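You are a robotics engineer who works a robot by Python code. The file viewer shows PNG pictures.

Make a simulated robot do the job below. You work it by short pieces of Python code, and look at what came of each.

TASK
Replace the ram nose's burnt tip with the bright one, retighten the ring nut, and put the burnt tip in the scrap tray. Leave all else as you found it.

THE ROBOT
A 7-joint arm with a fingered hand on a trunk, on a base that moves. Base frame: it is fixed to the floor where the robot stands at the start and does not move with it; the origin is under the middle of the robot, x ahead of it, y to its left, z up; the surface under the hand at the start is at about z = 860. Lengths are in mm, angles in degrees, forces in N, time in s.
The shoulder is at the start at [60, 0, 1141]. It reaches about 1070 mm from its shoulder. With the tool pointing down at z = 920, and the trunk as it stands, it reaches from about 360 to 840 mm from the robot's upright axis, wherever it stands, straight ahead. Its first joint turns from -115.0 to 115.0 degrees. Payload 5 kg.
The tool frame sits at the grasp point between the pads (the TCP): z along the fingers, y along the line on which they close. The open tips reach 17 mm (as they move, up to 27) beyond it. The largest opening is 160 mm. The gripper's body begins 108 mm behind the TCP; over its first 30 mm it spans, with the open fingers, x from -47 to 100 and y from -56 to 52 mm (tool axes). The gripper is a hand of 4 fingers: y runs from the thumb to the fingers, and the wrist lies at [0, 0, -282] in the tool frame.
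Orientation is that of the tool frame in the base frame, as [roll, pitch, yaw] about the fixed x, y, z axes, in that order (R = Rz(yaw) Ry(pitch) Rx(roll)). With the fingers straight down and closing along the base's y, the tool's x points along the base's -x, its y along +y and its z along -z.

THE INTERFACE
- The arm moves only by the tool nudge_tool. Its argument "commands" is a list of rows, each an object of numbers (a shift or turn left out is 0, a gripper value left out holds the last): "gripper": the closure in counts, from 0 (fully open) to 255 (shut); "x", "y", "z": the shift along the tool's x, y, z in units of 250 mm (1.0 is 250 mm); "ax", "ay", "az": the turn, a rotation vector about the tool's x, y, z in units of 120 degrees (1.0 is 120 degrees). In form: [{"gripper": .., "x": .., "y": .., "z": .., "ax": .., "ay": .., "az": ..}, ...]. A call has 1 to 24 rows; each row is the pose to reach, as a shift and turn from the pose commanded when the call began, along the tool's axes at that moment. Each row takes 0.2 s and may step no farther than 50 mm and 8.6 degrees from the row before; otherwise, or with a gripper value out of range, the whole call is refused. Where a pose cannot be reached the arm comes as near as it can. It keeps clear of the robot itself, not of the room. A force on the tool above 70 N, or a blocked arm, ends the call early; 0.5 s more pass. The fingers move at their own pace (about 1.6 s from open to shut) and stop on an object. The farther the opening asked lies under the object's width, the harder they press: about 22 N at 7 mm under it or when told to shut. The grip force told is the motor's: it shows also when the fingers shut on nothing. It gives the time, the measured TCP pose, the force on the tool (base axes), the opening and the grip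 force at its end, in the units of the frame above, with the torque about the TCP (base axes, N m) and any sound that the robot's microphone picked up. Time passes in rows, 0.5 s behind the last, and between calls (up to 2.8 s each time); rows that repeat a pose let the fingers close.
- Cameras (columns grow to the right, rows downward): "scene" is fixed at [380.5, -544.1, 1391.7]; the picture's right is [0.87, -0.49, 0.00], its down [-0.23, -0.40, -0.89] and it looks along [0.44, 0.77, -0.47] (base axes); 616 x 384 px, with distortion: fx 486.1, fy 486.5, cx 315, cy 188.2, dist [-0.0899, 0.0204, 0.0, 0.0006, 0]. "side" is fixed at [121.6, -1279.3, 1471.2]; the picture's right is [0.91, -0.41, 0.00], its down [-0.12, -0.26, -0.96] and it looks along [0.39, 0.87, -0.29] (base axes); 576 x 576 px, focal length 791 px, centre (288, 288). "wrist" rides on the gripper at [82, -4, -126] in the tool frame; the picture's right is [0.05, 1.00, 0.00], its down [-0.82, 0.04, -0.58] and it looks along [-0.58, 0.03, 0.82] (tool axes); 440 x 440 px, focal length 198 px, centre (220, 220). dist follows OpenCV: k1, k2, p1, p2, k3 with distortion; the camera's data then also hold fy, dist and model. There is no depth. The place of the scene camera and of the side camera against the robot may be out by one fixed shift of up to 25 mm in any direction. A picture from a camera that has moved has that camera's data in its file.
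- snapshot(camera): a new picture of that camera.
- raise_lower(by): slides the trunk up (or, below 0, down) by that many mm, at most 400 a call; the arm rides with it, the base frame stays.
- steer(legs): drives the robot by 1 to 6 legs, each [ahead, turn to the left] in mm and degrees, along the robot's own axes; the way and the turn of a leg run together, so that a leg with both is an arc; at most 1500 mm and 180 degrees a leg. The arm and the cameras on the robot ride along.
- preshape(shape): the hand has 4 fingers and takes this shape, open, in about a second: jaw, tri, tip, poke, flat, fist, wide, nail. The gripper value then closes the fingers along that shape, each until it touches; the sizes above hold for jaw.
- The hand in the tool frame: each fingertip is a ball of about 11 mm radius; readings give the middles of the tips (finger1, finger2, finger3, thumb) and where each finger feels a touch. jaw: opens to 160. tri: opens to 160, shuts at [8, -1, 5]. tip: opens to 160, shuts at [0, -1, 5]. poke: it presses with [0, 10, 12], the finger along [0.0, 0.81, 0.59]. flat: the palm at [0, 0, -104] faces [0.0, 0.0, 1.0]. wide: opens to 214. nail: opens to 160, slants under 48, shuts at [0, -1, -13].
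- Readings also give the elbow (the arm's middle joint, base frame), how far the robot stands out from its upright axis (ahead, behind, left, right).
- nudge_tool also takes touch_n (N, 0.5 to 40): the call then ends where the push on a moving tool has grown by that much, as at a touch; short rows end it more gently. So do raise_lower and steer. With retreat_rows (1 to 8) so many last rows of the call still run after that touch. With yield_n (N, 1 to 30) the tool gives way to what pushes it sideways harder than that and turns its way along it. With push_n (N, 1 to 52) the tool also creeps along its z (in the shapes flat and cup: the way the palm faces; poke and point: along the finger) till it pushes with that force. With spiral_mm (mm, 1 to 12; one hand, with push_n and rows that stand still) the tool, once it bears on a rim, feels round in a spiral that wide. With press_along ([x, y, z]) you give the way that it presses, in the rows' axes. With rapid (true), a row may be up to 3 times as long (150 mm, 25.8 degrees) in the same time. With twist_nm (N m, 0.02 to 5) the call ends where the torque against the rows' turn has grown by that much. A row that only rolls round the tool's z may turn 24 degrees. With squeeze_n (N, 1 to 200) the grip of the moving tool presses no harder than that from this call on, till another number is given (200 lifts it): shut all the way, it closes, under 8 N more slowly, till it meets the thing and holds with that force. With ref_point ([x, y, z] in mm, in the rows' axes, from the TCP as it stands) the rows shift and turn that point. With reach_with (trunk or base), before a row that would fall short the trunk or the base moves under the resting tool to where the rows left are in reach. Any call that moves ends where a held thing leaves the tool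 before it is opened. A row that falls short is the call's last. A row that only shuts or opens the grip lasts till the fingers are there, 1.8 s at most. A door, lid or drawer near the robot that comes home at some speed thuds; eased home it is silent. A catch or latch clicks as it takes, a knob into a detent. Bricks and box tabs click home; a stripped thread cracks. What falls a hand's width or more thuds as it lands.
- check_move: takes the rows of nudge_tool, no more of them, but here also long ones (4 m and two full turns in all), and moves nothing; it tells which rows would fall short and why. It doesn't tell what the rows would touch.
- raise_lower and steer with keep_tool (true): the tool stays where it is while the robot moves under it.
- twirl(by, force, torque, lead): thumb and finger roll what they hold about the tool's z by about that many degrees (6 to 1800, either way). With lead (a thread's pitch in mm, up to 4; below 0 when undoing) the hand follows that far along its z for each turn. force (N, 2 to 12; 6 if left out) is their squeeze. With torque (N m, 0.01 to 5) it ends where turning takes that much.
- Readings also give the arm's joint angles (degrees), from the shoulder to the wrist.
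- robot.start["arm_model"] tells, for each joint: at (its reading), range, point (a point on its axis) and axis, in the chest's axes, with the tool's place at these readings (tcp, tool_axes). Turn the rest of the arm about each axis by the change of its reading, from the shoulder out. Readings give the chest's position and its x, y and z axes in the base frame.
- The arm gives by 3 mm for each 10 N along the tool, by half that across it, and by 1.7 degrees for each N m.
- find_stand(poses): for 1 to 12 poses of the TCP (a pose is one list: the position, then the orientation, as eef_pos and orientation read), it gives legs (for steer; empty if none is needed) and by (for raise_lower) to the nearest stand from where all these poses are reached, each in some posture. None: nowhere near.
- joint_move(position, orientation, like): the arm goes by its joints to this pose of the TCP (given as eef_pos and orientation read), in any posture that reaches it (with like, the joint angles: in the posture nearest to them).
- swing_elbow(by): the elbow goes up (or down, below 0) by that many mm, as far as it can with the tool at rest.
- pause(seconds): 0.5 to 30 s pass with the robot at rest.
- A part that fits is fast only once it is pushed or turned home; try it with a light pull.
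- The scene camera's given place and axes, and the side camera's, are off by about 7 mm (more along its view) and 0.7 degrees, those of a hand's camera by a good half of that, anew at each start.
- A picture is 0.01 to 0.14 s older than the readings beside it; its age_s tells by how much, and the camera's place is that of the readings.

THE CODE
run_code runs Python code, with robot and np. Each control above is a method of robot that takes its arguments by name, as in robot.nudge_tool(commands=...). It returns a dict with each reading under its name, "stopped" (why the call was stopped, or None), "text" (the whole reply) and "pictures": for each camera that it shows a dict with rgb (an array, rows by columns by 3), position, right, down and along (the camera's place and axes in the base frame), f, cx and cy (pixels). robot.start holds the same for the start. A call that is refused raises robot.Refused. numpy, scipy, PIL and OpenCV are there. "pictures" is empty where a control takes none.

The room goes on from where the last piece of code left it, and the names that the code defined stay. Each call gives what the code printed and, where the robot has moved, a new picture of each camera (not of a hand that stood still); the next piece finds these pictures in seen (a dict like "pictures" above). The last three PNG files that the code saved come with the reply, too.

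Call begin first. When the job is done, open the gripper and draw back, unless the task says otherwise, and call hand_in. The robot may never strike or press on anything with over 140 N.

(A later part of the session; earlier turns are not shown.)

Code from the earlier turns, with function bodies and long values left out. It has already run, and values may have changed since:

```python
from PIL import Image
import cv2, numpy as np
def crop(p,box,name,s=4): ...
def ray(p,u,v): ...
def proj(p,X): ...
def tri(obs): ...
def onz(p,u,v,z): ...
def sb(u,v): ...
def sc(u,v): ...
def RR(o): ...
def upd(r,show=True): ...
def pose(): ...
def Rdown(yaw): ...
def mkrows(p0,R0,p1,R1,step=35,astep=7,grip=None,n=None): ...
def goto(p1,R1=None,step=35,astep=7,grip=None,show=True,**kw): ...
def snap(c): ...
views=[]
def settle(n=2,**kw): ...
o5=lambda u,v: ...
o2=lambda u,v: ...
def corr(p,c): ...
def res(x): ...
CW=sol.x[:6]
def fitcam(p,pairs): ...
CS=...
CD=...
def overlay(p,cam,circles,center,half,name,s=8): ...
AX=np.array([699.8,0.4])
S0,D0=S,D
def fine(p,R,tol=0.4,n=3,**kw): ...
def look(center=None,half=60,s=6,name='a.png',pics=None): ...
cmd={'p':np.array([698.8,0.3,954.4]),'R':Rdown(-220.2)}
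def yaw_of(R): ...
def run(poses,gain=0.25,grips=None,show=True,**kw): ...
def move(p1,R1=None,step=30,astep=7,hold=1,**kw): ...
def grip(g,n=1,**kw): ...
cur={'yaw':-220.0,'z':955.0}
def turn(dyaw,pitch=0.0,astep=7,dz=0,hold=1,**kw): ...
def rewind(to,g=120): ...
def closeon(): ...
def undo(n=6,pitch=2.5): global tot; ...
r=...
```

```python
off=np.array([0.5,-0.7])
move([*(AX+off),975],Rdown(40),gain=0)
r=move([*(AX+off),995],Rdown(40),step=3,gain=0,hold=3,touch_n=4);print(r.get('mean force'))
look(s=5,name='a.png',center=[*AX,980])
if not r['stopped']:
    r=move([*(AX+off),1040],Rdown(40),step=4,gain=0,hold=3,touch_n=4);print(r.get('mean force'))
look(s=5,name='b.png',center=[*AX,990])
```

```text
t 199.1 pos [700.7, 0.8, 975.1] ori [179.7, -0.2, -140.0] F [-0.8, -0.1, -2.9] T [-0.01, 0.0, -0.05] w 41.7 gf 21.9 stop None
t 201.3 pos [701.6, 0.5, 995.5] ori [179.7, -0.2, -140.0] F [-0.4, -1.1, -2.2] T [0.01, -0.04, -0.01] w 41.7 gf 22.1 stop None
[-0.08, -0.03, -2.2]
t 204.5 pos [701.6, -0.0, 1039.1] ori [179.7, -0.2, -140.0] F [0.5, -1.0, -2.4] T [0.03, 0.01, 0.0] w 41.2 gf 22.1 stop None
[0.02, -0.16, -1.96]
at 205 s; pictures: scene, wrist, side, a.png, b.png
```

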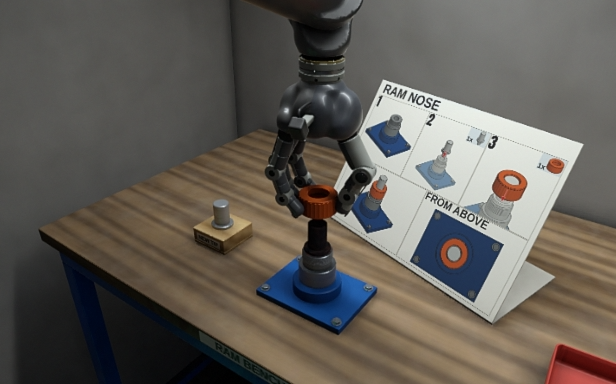

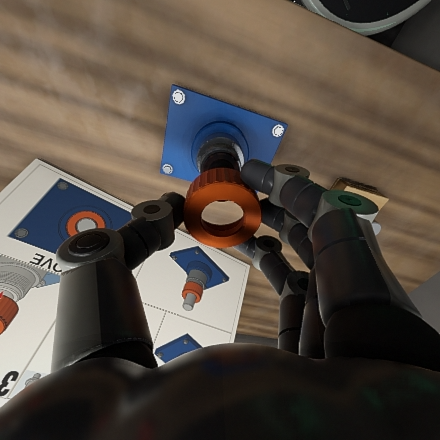

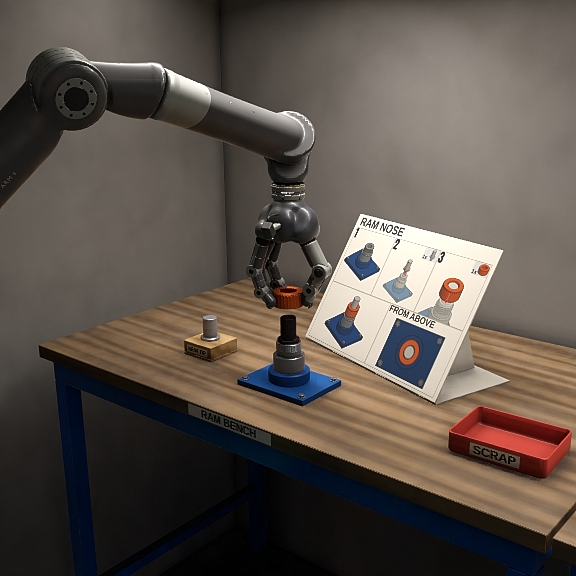

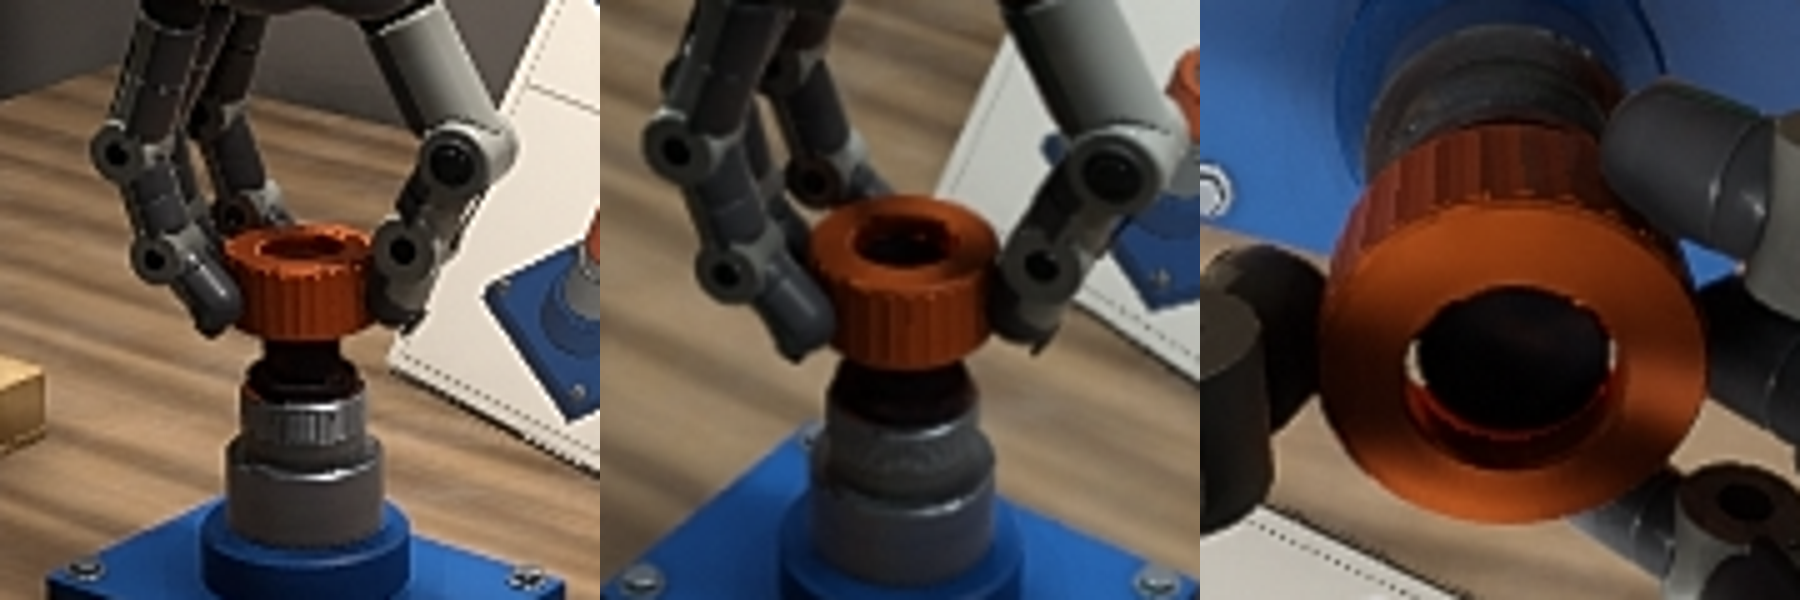

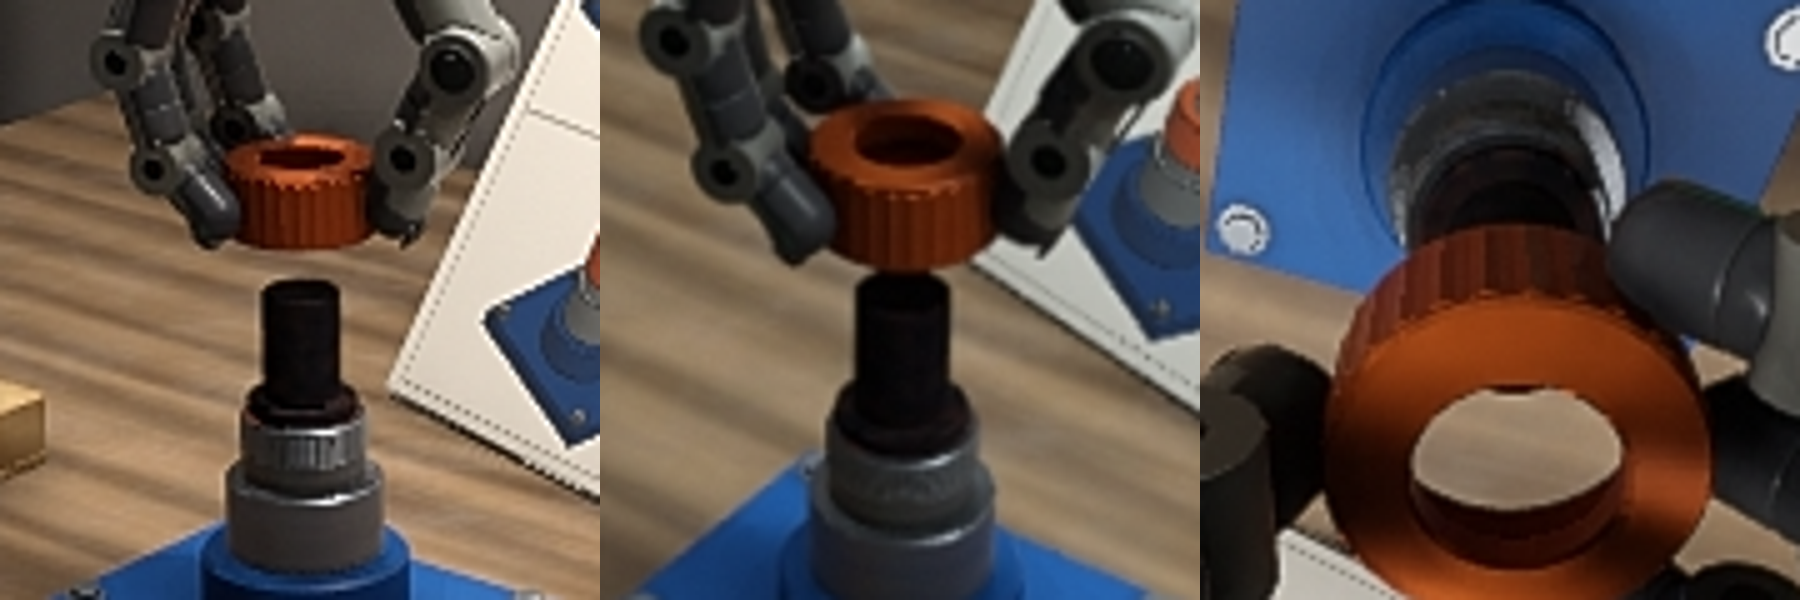

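```python
v1=corr(views[1],CW);v2=corr(views[2],CW)
print('edge',[onz(v1,*o2(u,v),860) for u,v in [(0,268),(210,140),(425,0)]],[onz(v2,*o2(u,v),860) for u,v in [(95,0),(260,338),(425,655)]])
Dc=corr(D0,CD);Sc=corr(S0,CS)
crop(D0,(430,390,576,500),'a.png',7)
crop(views[2],(220,260,305,340),'b.png',10)
crop(views[1],(0,180,90,280),'c.png',8)
print('sheet',onz(Dc,436,404,860),onz(Dc,306,337,860))
```

```text
edge [array([ 703.3, -383.3,  860. ]), array([ 602.5, -175. ,  860. ]), array([521.5, -16. , 860. ])] [array([463.9, 109.6, 860. ]), array([550.1, -79.2, 860. ]), array([ 804. , -594.6,  860. ])]
sheet [ 903.4 -190.5  860. ] [844.5 230.3 860. ]
at 205 s; pictures: a.png, b.png, c.png
```

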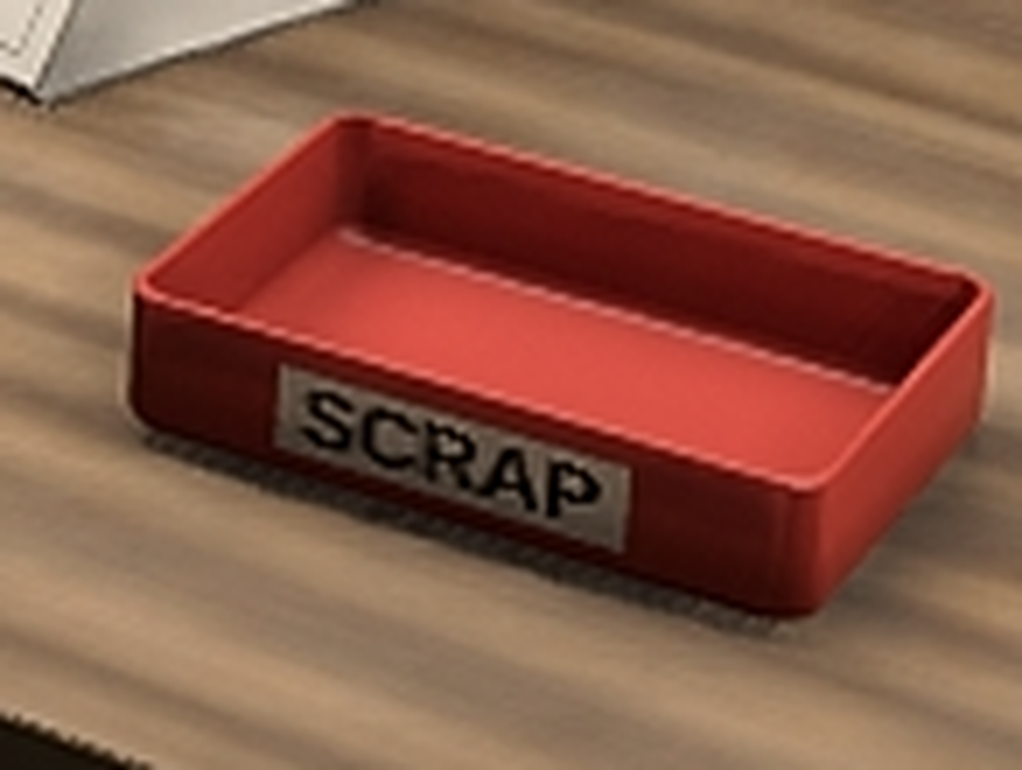

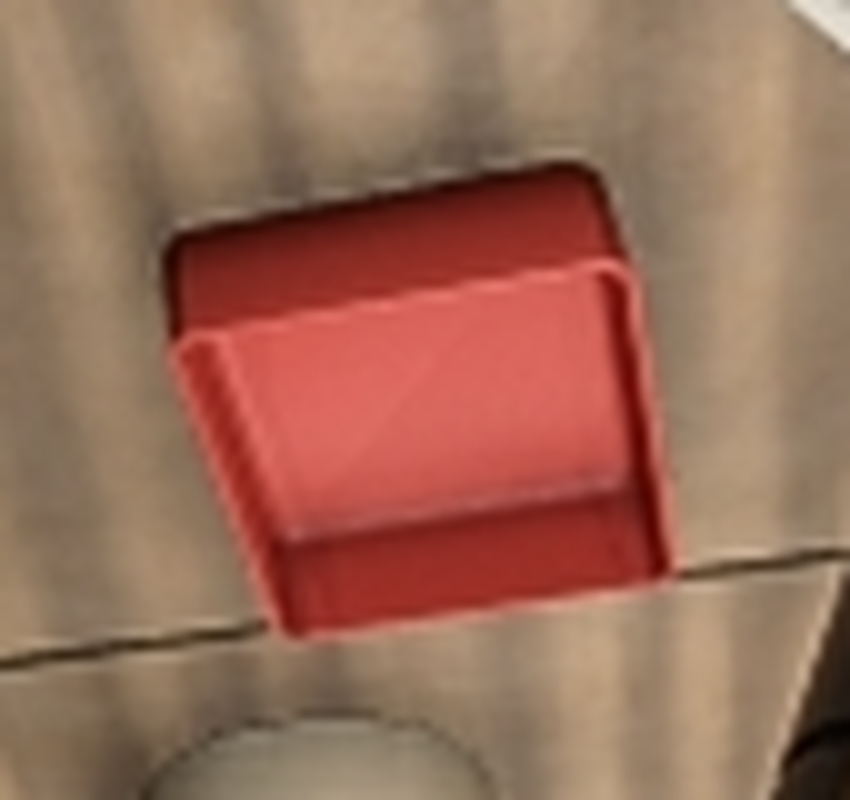

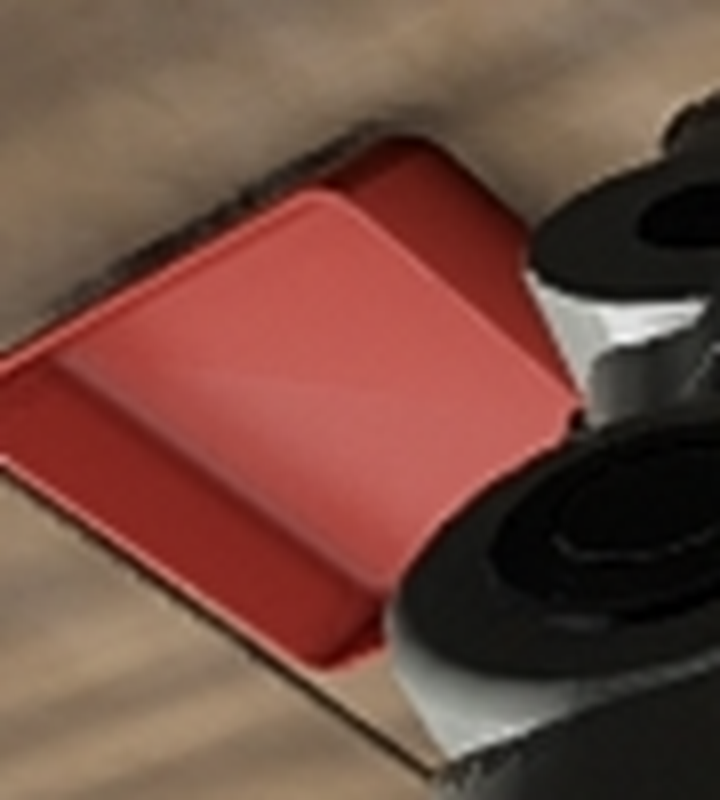

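```python
ta=lambda u,v:(Dc,430+u/7-.5,390+v/7-.5)
tb=lambda u,v:(v2,220+u/10-.5,260+v/10-.5)
tc=lambda u,v:(v1,0+u/8-.5,180+v/8-.5)
TR=[tri([ta(135,285),tb(175,342),tc(315,190)]),tri([ta(350,115),tb(628,262)]),tri([ta(990,285),tb(672,578),tc(318,668)]),tri([ta(812,487),tb(288,638)])]
for t in TR: print(t)
TC=np.mean([t[0] for t in TR],0);print(TC)
NUT=np.array([735.,-185.])
move([*AX,1060],Rdown(40))
move([*NUT,1060],Rdown(25))
move([*NUT,905],Rdown(25),step=20,hold=2)
look(center=[*NUT,890],s=5)
```

```text
(array([ 820.3, -345.2,  895. ]), [0.3, 1.6, 1.8])
(array([ 920. , -290.6,  894.3]), [0.3, 0.3])
(array([ 993.2, -424.3,  895. ]), [0.3, 1.9, 1.9])
(array([ 892.7, -481.4,  894.8]), [0.2, 0.2])
[ 906.5 -385.4  894.8]
t 205.3 pos [701.1, 1.0, 1059.7] ori [179.7, -0.2, -140.0] F [0.2, -0.9, -2.9] T [-0.02, -0.01, -0.01] w 41.0 gf 22.1 stop None
t 207.5 pos [736.1, -183.9, 1056.3] ori [-179.9, -0.1, -155.1] F [-0.8, 0.3, -2.9] T [0.01, 0.02, -0.02] w 41.0 gf 21.8 stop None
t 209.6 pos [735.8, -187.6, 904.6] ori [-179.9, -0.1, -155.1] F [0.4, -0.1, -2.1] T [0.0, 0.01, -0.04] w 41.0 gf 22.2 stop None
at 210 s; pictures: scene, wrist, side, a.png
```

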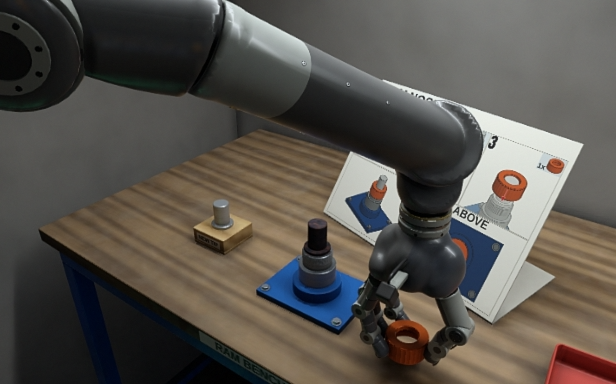

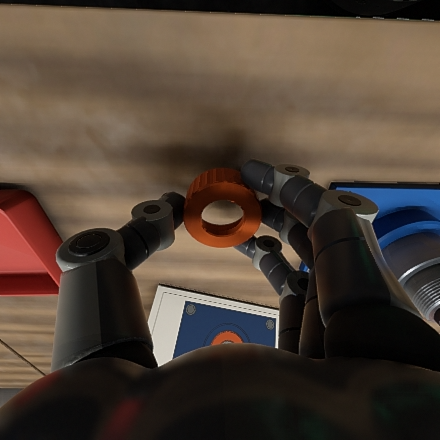

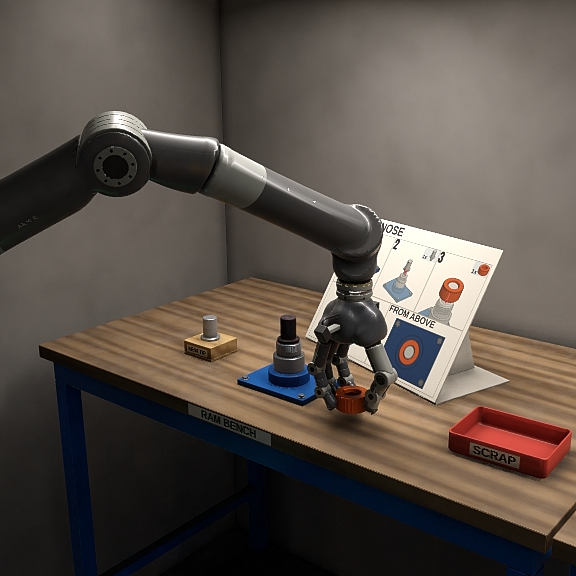

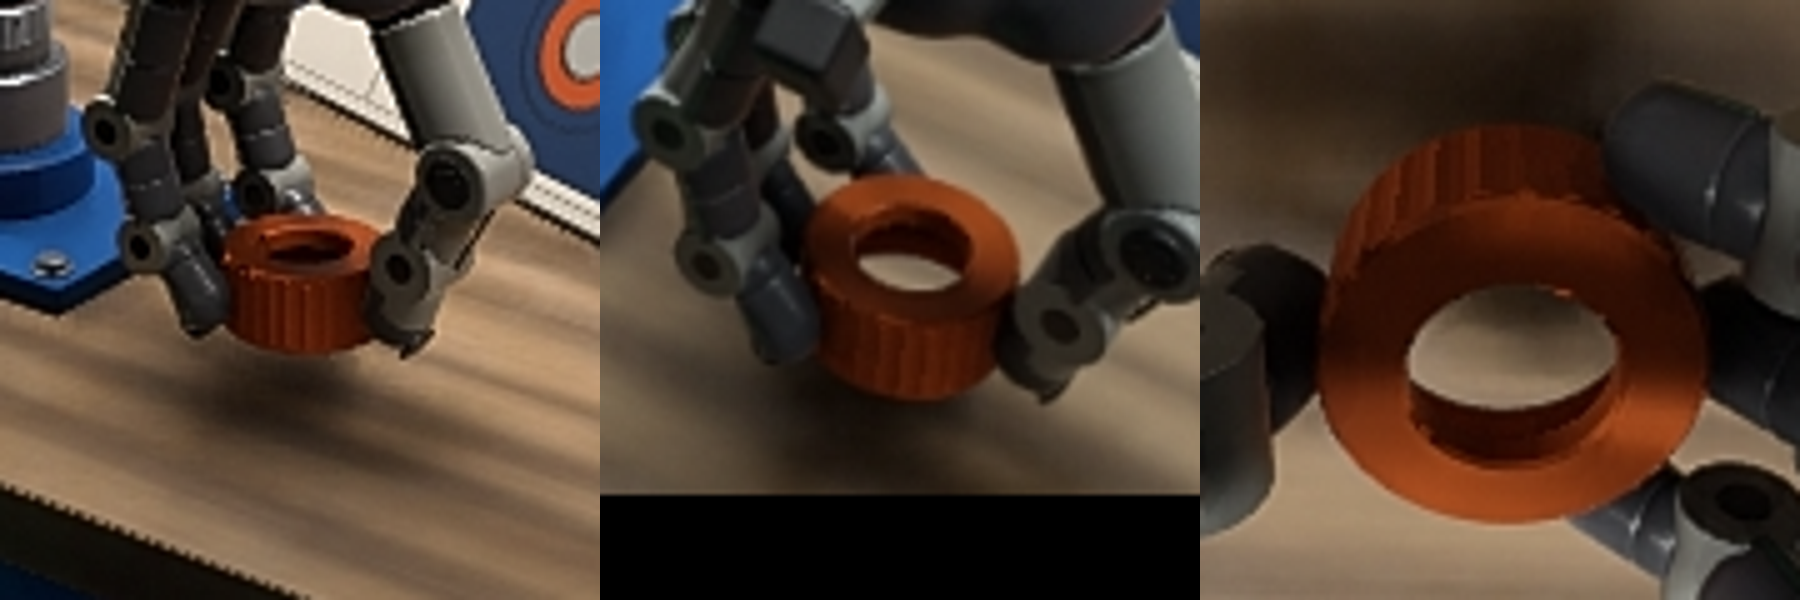

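```python
nut_in_hand=snap('wrist')
move([*NUT,886],Rdown(25),step=5,touch_n=3)
r=move([*NUT,872],Rdown(25),step=1,touch_n=2.5,hold=0)
r=grip(255,3);print(r['text'])
look(center=[*NUT,875],s=5)
```

```text
t 210.8 pos [734.9, -186.0, 885.6] ori [-180.0, 0.0, -154.9] F [-0.1, 0.5, -3.3] T [0.0, -0.01, -0.02] w 41.3 gf 22.2 stop None
t 213.3 pos [736.2, -183.8, 879.0] ori [179.9, 0.0, -154.9] F [0.0, 0.4, -2.1] T [0.01, 0.02, 0.01] w 41.3 gf 22.0 stop stopped in row 10: the force on the tool changed by as much as was asked; the commanded pose now lies on the row's line, as far along as the tool got
t 213.9 pos [734.6, -185.7, 879.4] ori [179.9, 0.0, -154.9] F [-0.6, -0.2, -3.0] T [-0.01, 0.0, 0.0] w 41.3 gf 21.7 stop None
clock: 213.9
eef_pos: [734.6, -185.7, 879.4]
orientation: [179.9, 0.0, -154.9]
contact_force: [-0.6, -0.2, -3.0]
mean force: [-0.06, 0.03, -2.35]
wrist_torque: [-0.01, 0.0, 0.0]
grip_width: 41.3
grip_force: 21.7
shape: jaw
fingertips: [[30.3, 21.7, 7.3], [0.4, 37.1, 5.3], [-29.9, 18.9, 5.9], [0.0, -37.8, 3.8]]
touch: [[24.0, 17.5, 5.1], [-0.2, 29.4, 6.0], [-23.2, 14.9, 6.0], [0.1, -27.3, 4.2]]
joint angles: [24.6, 56.5, 17.4, 65.5, -36.3, 70.8, -140.9]
elbow: [377.9, -131.2, 1320.6]
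joints allow a turn about the tool's z of: [360.0, -40.0]
trunk travel left (down, up): [-750.0, 240.0]
robot x, y, heading: [0.1, -1.5, -0.1]
stands out: [796.0, 302.0, 345.0, 345.0]
chest position: [0.4, -0.4, 1141.1]
chest axes: [[1.0, 0.0, -0.0003], [0.0, 1.0, 0.0001], [0.0003, -0.0001, 1.0]]
at 214 s; pictures: scene, wrist, side, a.png
```

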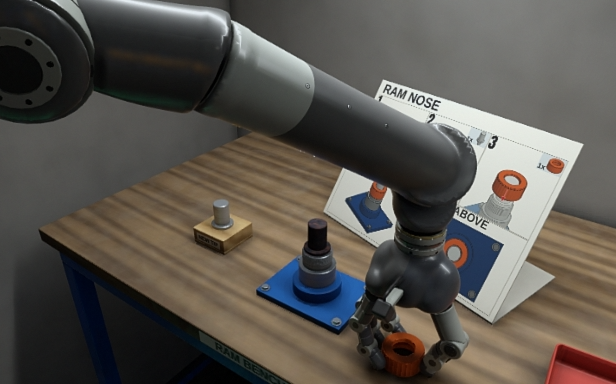

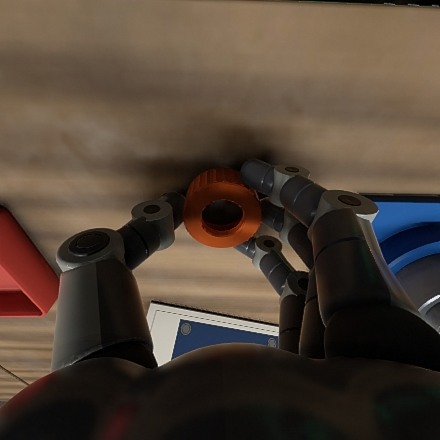

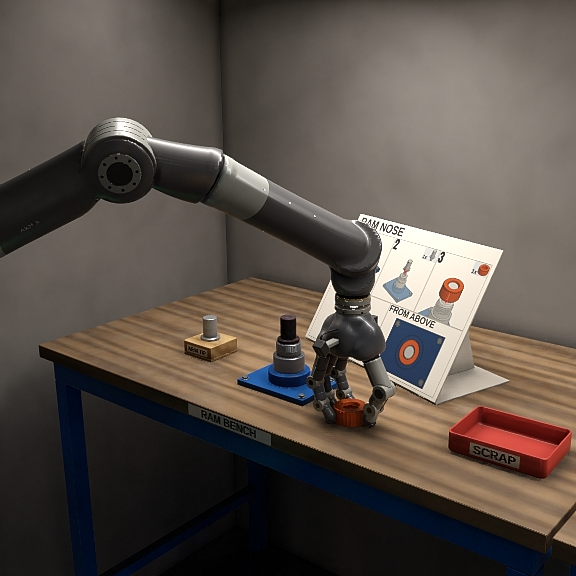

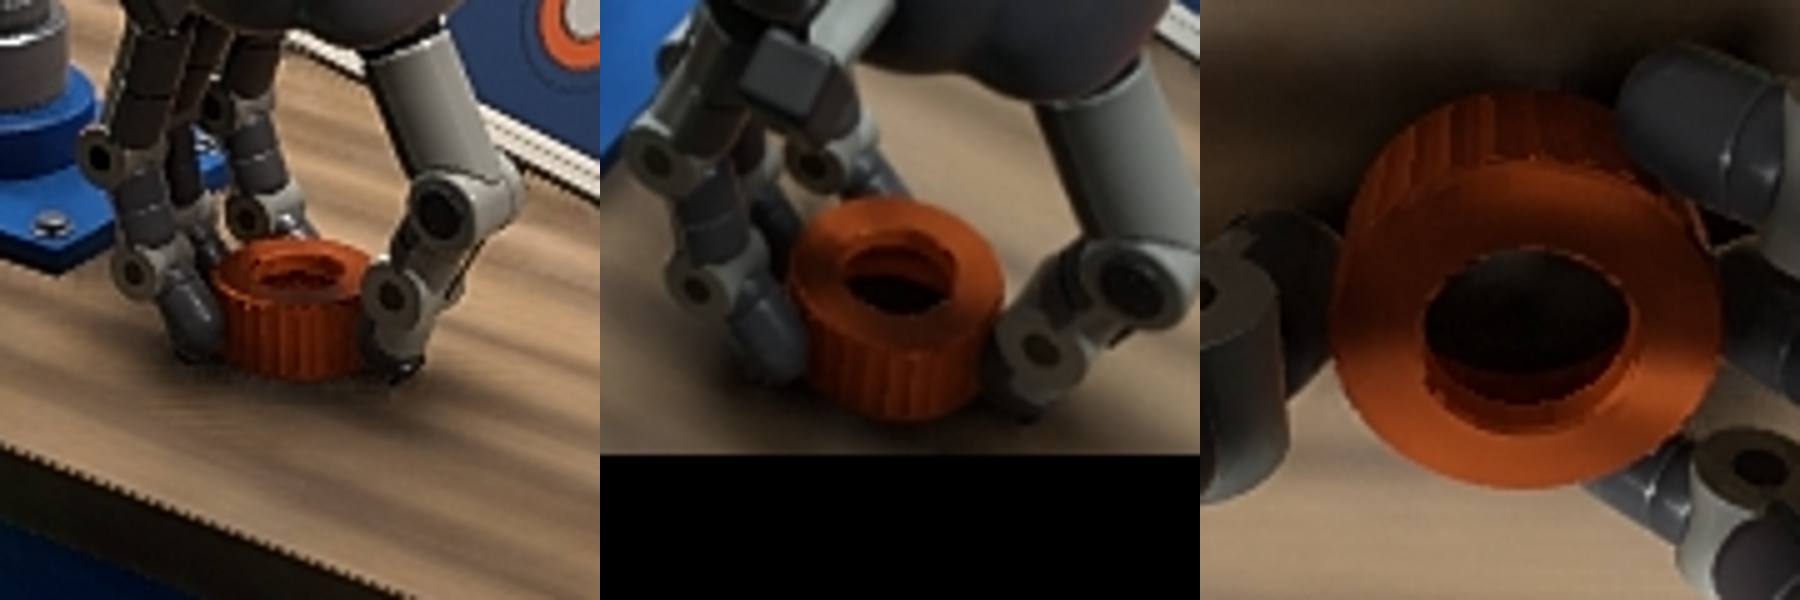

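```python
cmd['p']=np.array([*NUT,879.2]);cmd['R']=Rdown(25)
r=move([*NUT,878.0],Rdown(25),gain=0,hold=3);print(r.get('mean force'))
grip(150,2);grip(125,2)
move([*NUT,900],Rdown(25),step=8)
move([*NUT,960],Rdown(25),step=20,hold=2)
nv=[snap('wrist')]
look(center=[*NUT,875],s=5)
```

```text
t 214.8 pos [734.8, -185.7, 879.2] ori [179.9, 0.0, -154.9] F [0.3, 0.8, -0.2] T [0.0, 0.07, 0.0] w 41.3 gf 22.2 stop None
[0.0, 0.08, -0.85]
t 216.5 pos [734.0, -184.2, 878.3] ori [-180.0, 0.0, -154.9] F [-0.5, 0.3, 2.7] T [0.15, 0.05, 0.02] w 69.2 gf 1.6 stop None
t 218.0 pos [733.7, -184.2, 878.8] ori [-180.0, 0.0, -154.9] F [-0.3, 0.5, 1.8] T [0.16, 0.06, -0.03] w 82.6 gf 0.0 stop None
t 219.0 pos [734.3, -183.6, 900.1] ori [-179.8, 0.1, -155.1] F [-0.2, -0.3, 0.5] T [0.0, -0.01, 0.02] w 81.5 gf 0.1 stop None
t 220.2 pos [733.7, -184.0, 959.4] ori [-179.8, 0.0, -155.1] F [-0.3, 0.4, -0.1] T [0.0, 0.0, -0.02] w 81.5 gf 0.0 stop None
at 220 s; pictures: scene, wrist, side, a.png
```

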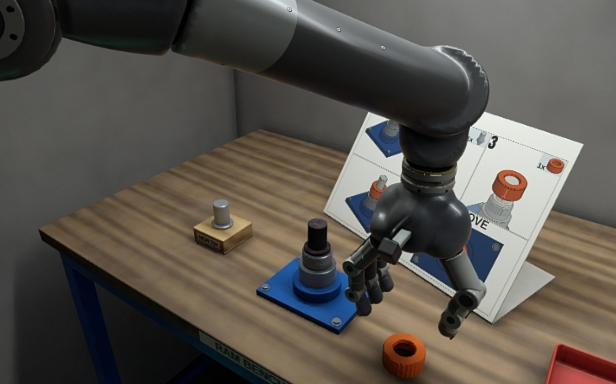

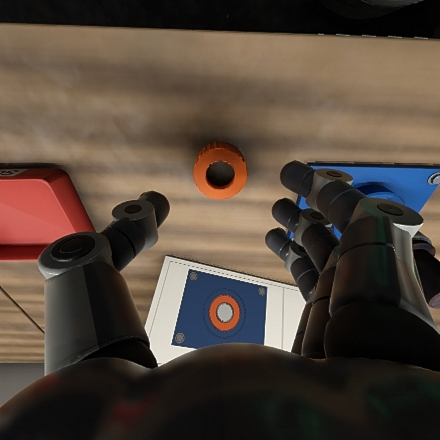

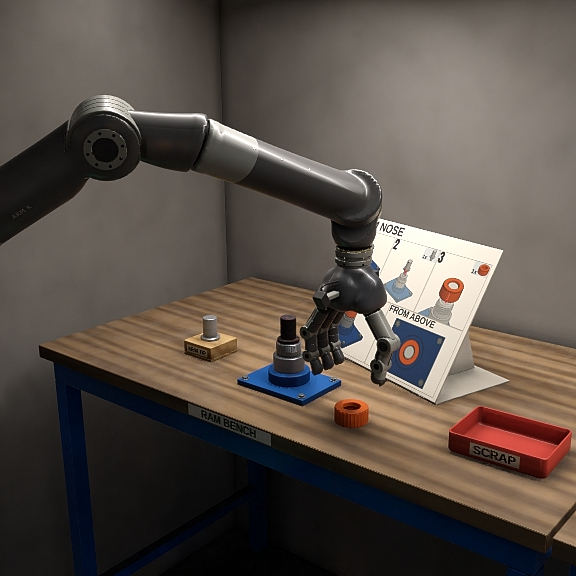

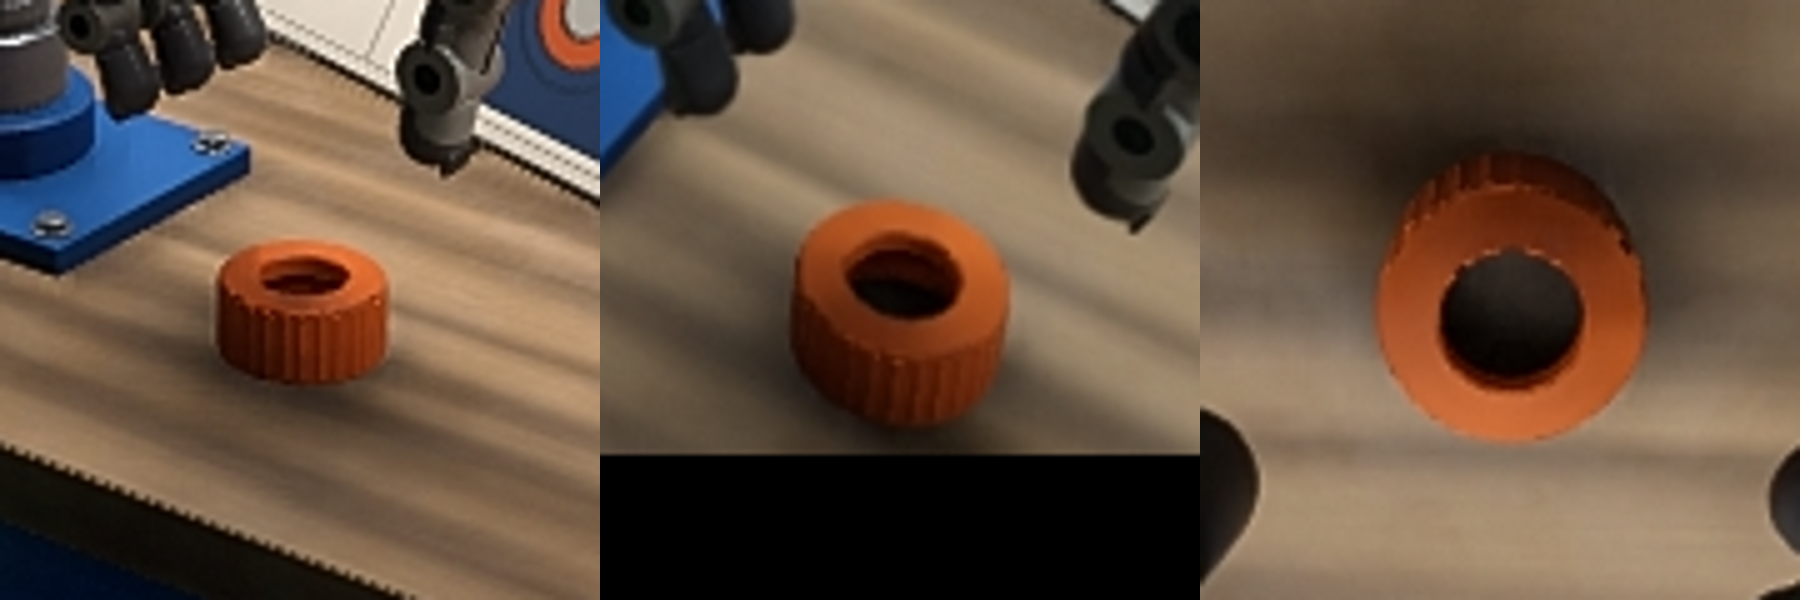

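```python
move([*NUT,1050],Rdown(25))
move([*AX,1050],Rdown(25),hold=2)
r=upd(robot.preshape(shape='tip'));print(r['fingertips'])
r=grip(160,2);print(r['fingertips'])
p=snap('wrist')
a=overlay(p,'wrist',[(*AX,994.5,14.5),(*AX,952,21)],[*AX,970],50,None,6)
b=overlay(snap('side'),'side',[(*AX,994.5,14.5),(*AX,952,21)],[*AX,970],50,None,6)
c=overlay(snap('scene'),'scene',[(*AX,994.5,14.5),(*AX,952,21)],[*AX,970],50,None,6)
Image.fromarray(np.hstack([a,b,c])).save('a.png')
```

```text
t 221.4 pos [732.1, -184.6, 1049.7] ori [-179.9, 0.0, -155.0] F [0.3, 0.7, 0.0] T [0.03, 0.03, -0.01] w 81.5 gf 0.0 stop None
t 223.5 pos [699.2, -1.2, 1050.3] ori [-179.9, 0.0, -155.1] F [1.0, 0.8, 0.1] T [-0.01, 0.0, 0.02] w 81.5 gf 0.0 stop None
t 224.4 pos [699.5, -1.3, 1050.1] ori [-180.0, 0.0, -155.1] F [-0.4, 0.2, 0.2] T [-0.03, 0.03, 0.03] w 158.6 gf 0.1 stop None
[[30.1, 118.6, -9.3], [-0.2, 89.8, 5.9], [-29.4, 120.3, -11.3], [-0.3, -88.1, 5.7]]
t 227.3 pos [699.5, -1.3, 1050.1] ori [-179.9, 0.0, -155.1] F [-0.3, 0.1, 0.8] T [0.0, -0.02, -0.01] w 59.0 gf 0.1 stop None
[[29.2, 123.5, -12.7], [0.1, 40.2, 6.4], [-29.6, 124.1, -14.3], [0.1, -42.5, 3.6]]
at 227 s; pictures: scene, wrist, side, a.png
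```

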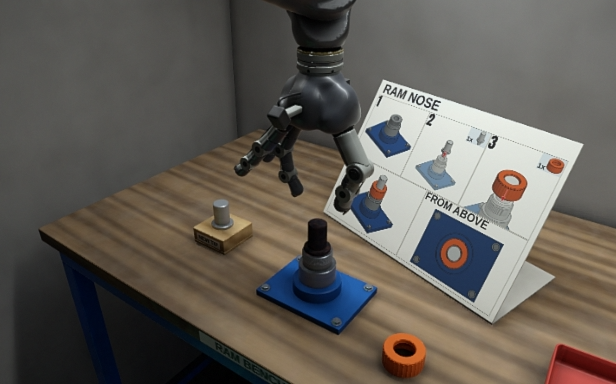

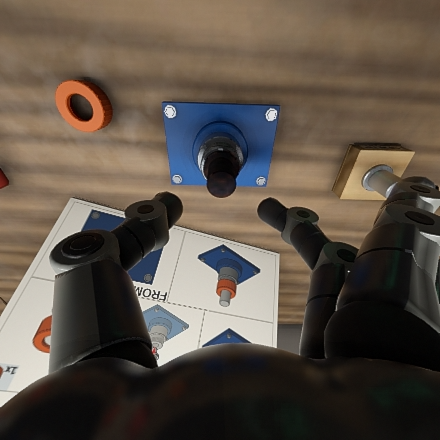

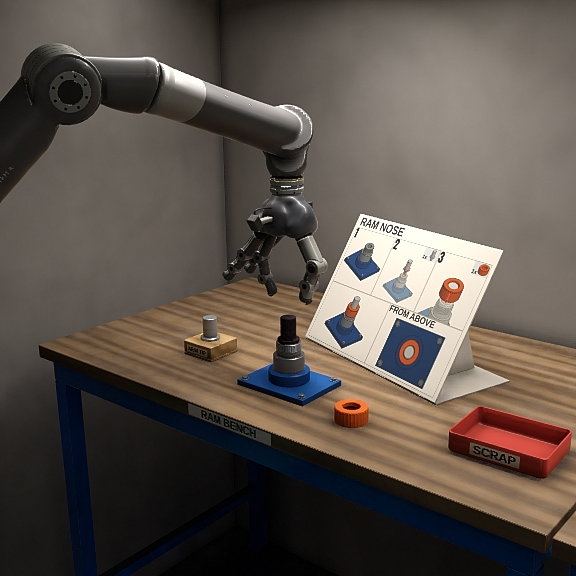

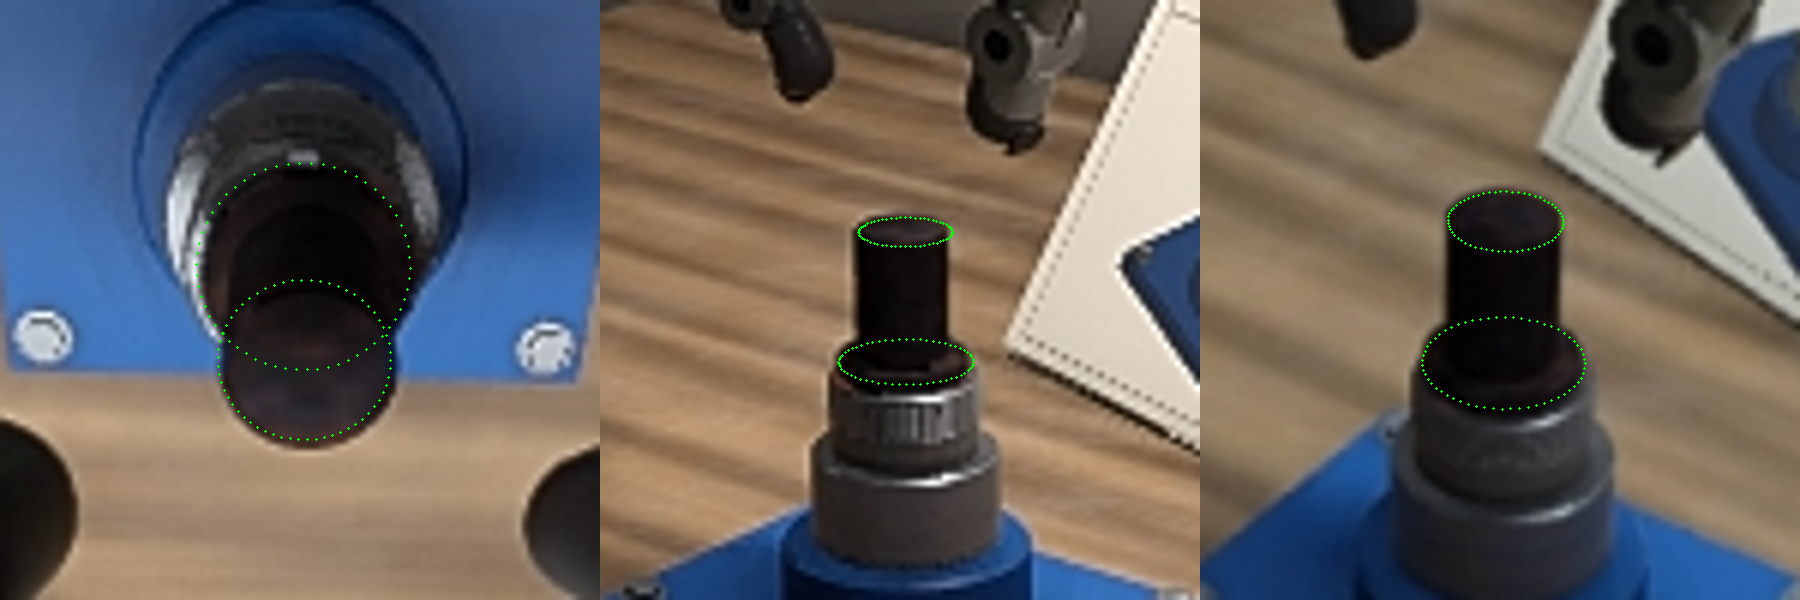

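```python
move([*AX,1010],Rdown(25),step=15)
move([*AX,984],Rdown(25),step=8,hold=2)
grip(190,2)
closeon()
look(center=[*AX,975],s=5)
```

```text
t 228.6 pos [699.4, -0.2, 1010.9] ori [-179.9, 0.0, -155.1] F [0.6, -0.1, 1.0] T [-0.02, 0.04, -0.02] w 59.0 gf 0.1 stop None
t 229.9 pos [700.0, 0.3, 984.6] ori [-179.9, 0.0, -155.1] F [0.4, 0.8, 0.0] T [-0.04, -0.04, 0.02] w 59.0 gf 0.0 stop None
t 231.2 pos [700.1, 0.3, 984.6] ori [-179.9, 0.0, -155.1] F [-0.8, -0.4, -0.7] T [0.02, -0.02, -0.03] w 40.7 gf 0.0 stop None
t 233.1 pos [700.8, 1.0, 984.5] ori [-180.0, -0.1, -155.1] F [0.8, 0.9, 0.1] T [0.02, 0.02, 0.0] w 24.6 gf 21.5 stop None
t 233.9 pos [700.8, 1.0, 984.5] ori [-180.0, -0.1, -155.1] F [-0.2, 0.8, 0.5] T [0.05, 0.03, -0.01] w 24.6 gf 21.8 stop None
[0.19, 0.18, 0.12] [[30.0, 95.4, 4.8], [-0.5, 21.9, 6.1], [-29.9, 94.1, 4.3], [-0.2, -23.9, 4.5]] [None, [1.0, 14.5, 6.4], None, [1.1, -15.0, 4.7]]
at 234 s; pictures: scene, wrist, side, a.png
```

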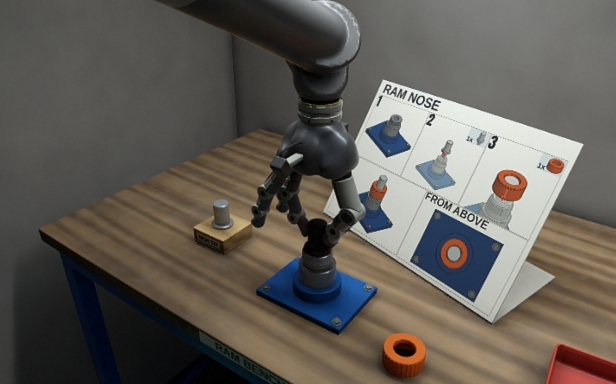

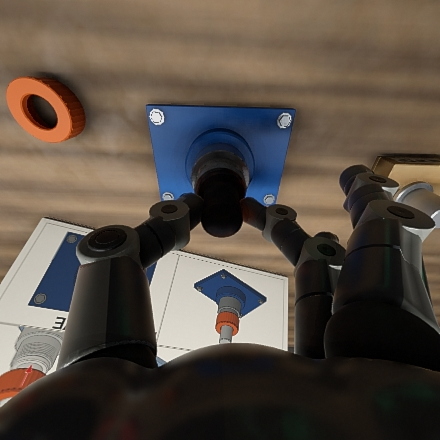

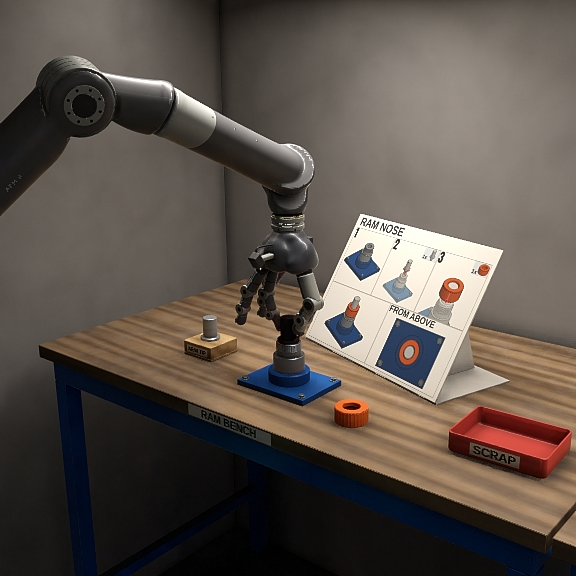

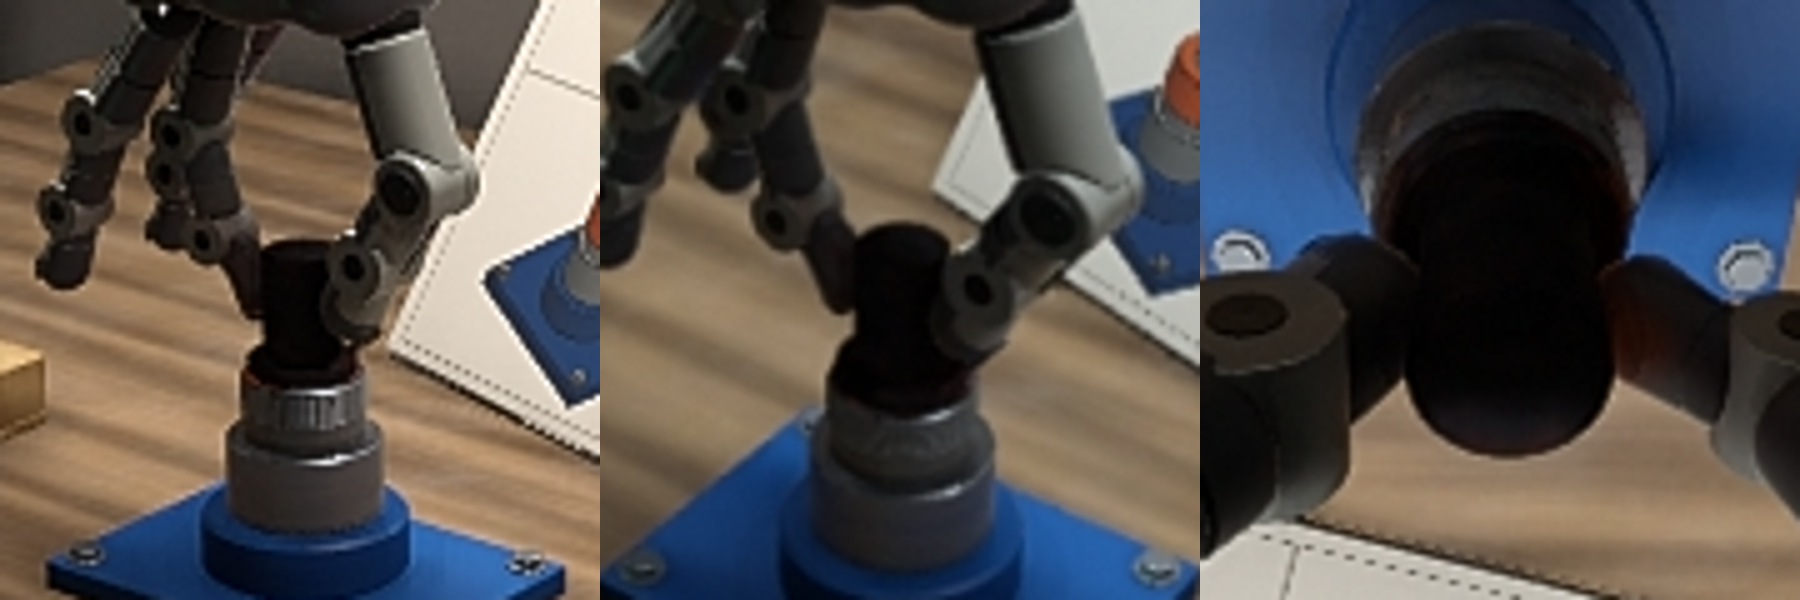

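```python
old_in_hand=snap('wrist')
r=move([*AX,990],Rdown(25),step=2,hold=3,gain=0);print(r.get('mean force'))
if r['mean force'][2]>-7:
    r=move([*AX,1035],Rdown(25),step=4,hold=3,gain=0,touch_n=6);print(r.get('mean force'),r['touch'])
look(center=[*AX,990],s=5)
```

```text
t 235.2 pos [700.2, -0.7, 987.4] ori [-179.9, 0.0, -155.0] F [0.0, 0.6, -3.4] T [0.0, -0.01, 0.0] w 24.4 gf 21.7 stop None
[-0.13, 0.07, -3.36]
t 238.4 pos [701.4, 1.4, 1034.2] ori [179.7, -0.2, -154.9] F [-0.9, -0.2, -3.7] T [0.02, 0.0, 0.0] w 24.4 gf 22.1 stop None
[-0.1, -0.22, -3.24] [None, [1.5, 14.8, 6.1], None, [1.6, -15.7, 4.2]]
at 238 s; pictures: scene, wrist, side, a.png
```

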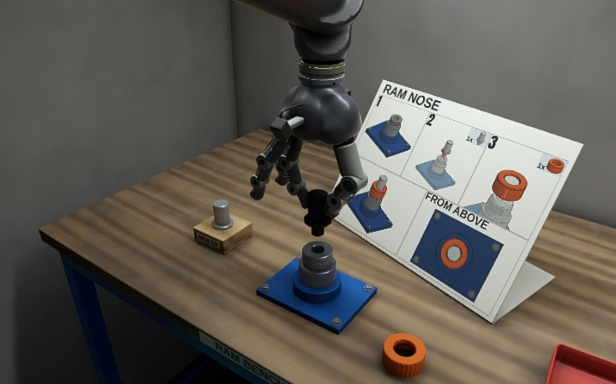

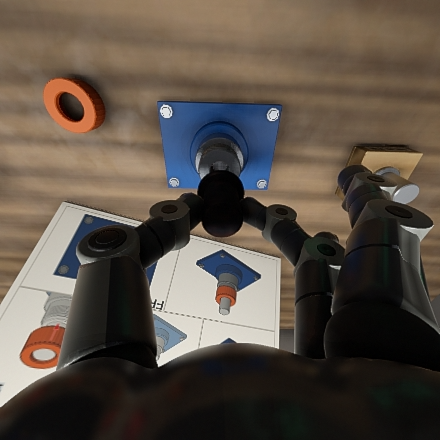

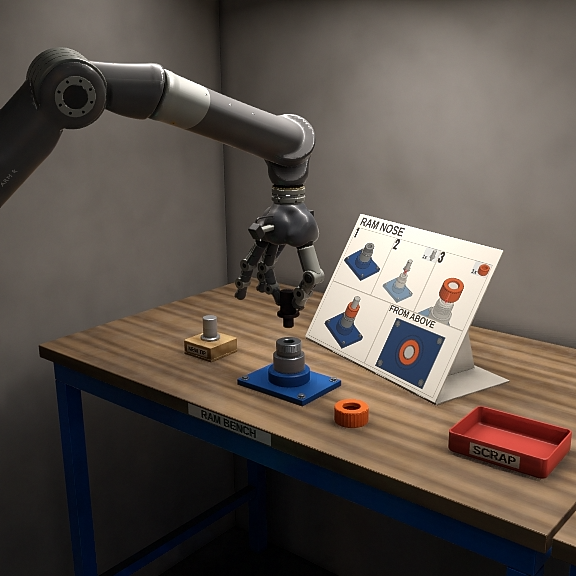

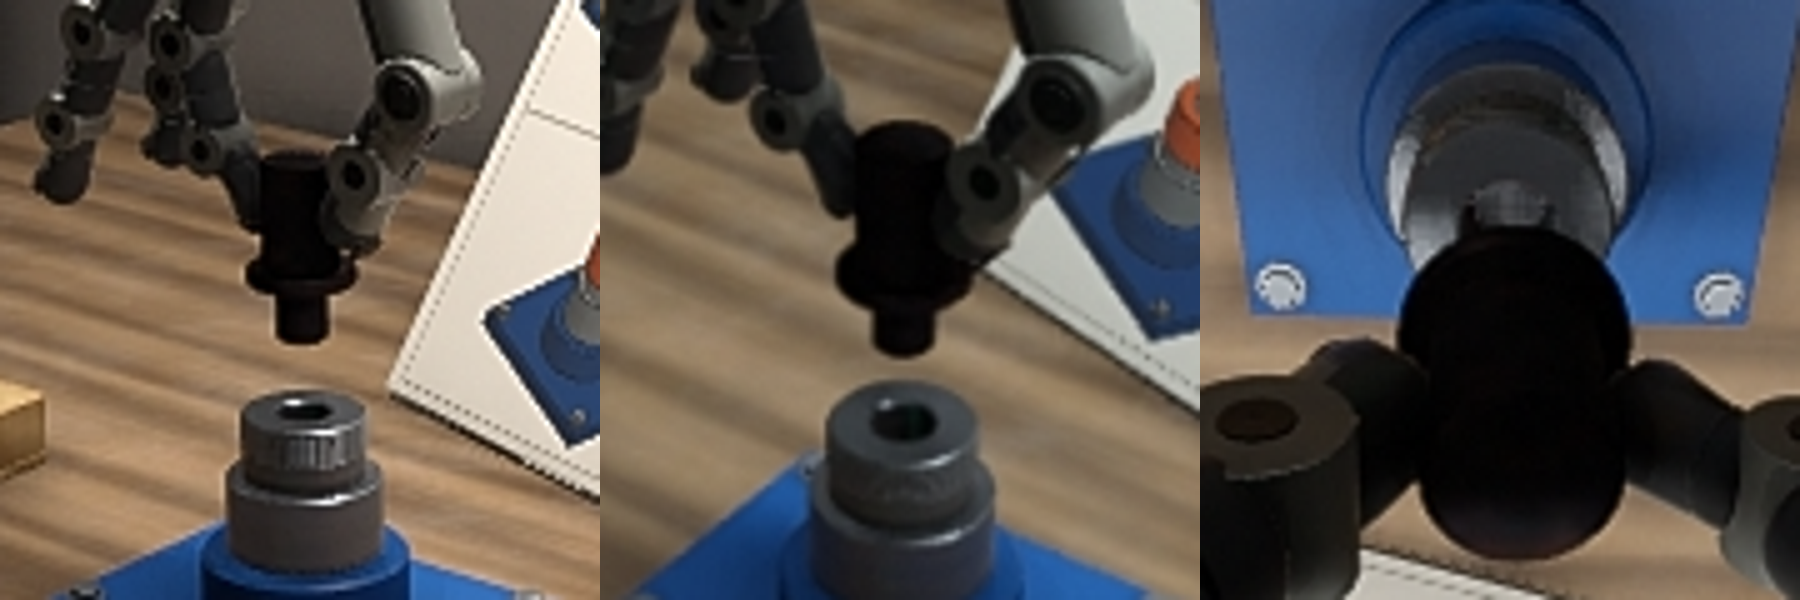

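```python
PK=np.array([735.,175.])
move([*AX,1055],Rdown(25))
move([*PK,1055],Rdown(25),step=25)
move([*PK,945],Rdown(25),step=20,hold=2)
r=move([*PK,926],Rdown(25),step=5,hold=2,touch_n=3)
look(center=[*PK,895],s=5)
```

```text
t 239.2 pos [700.7, 1.1, 1053.4] ori [179.7, -0.2, -154.9] F [0.6, -0.2, -4.3] T [-0.01, -0.01, 0.01] w 24.4 gf 21.8 stop None
t 240.7 pos [719.2, 92.8, 1056.1] ori [179.6, -0.3, -155.1] F [0.3, 0.0, -1.6] T [-0.01, 0.0, 0.03] w 3.4 gf 0.1 stop stopped in row 6: the held thing left the tool; the commanded pose is now the measured one
t 243.1 pos [734.3, 173.1, 943.9] ori [-179.9, -0.2, -155.1] F [0.1, 0.2, 0.3] T [0.03, 0.01, 0.01] w 0.1 gf 21.9 stop None
t 244.4 pos [736.9, 175.3, 925.3] ori [-179.9, -0.1, -155.1] F [0.2, 1.2, -0.1] T [0.02, 0.0, 0.0] w 0.1 gf 22.3 stop None
at 244 s; pictures: scene, wrist, side, a.png
```

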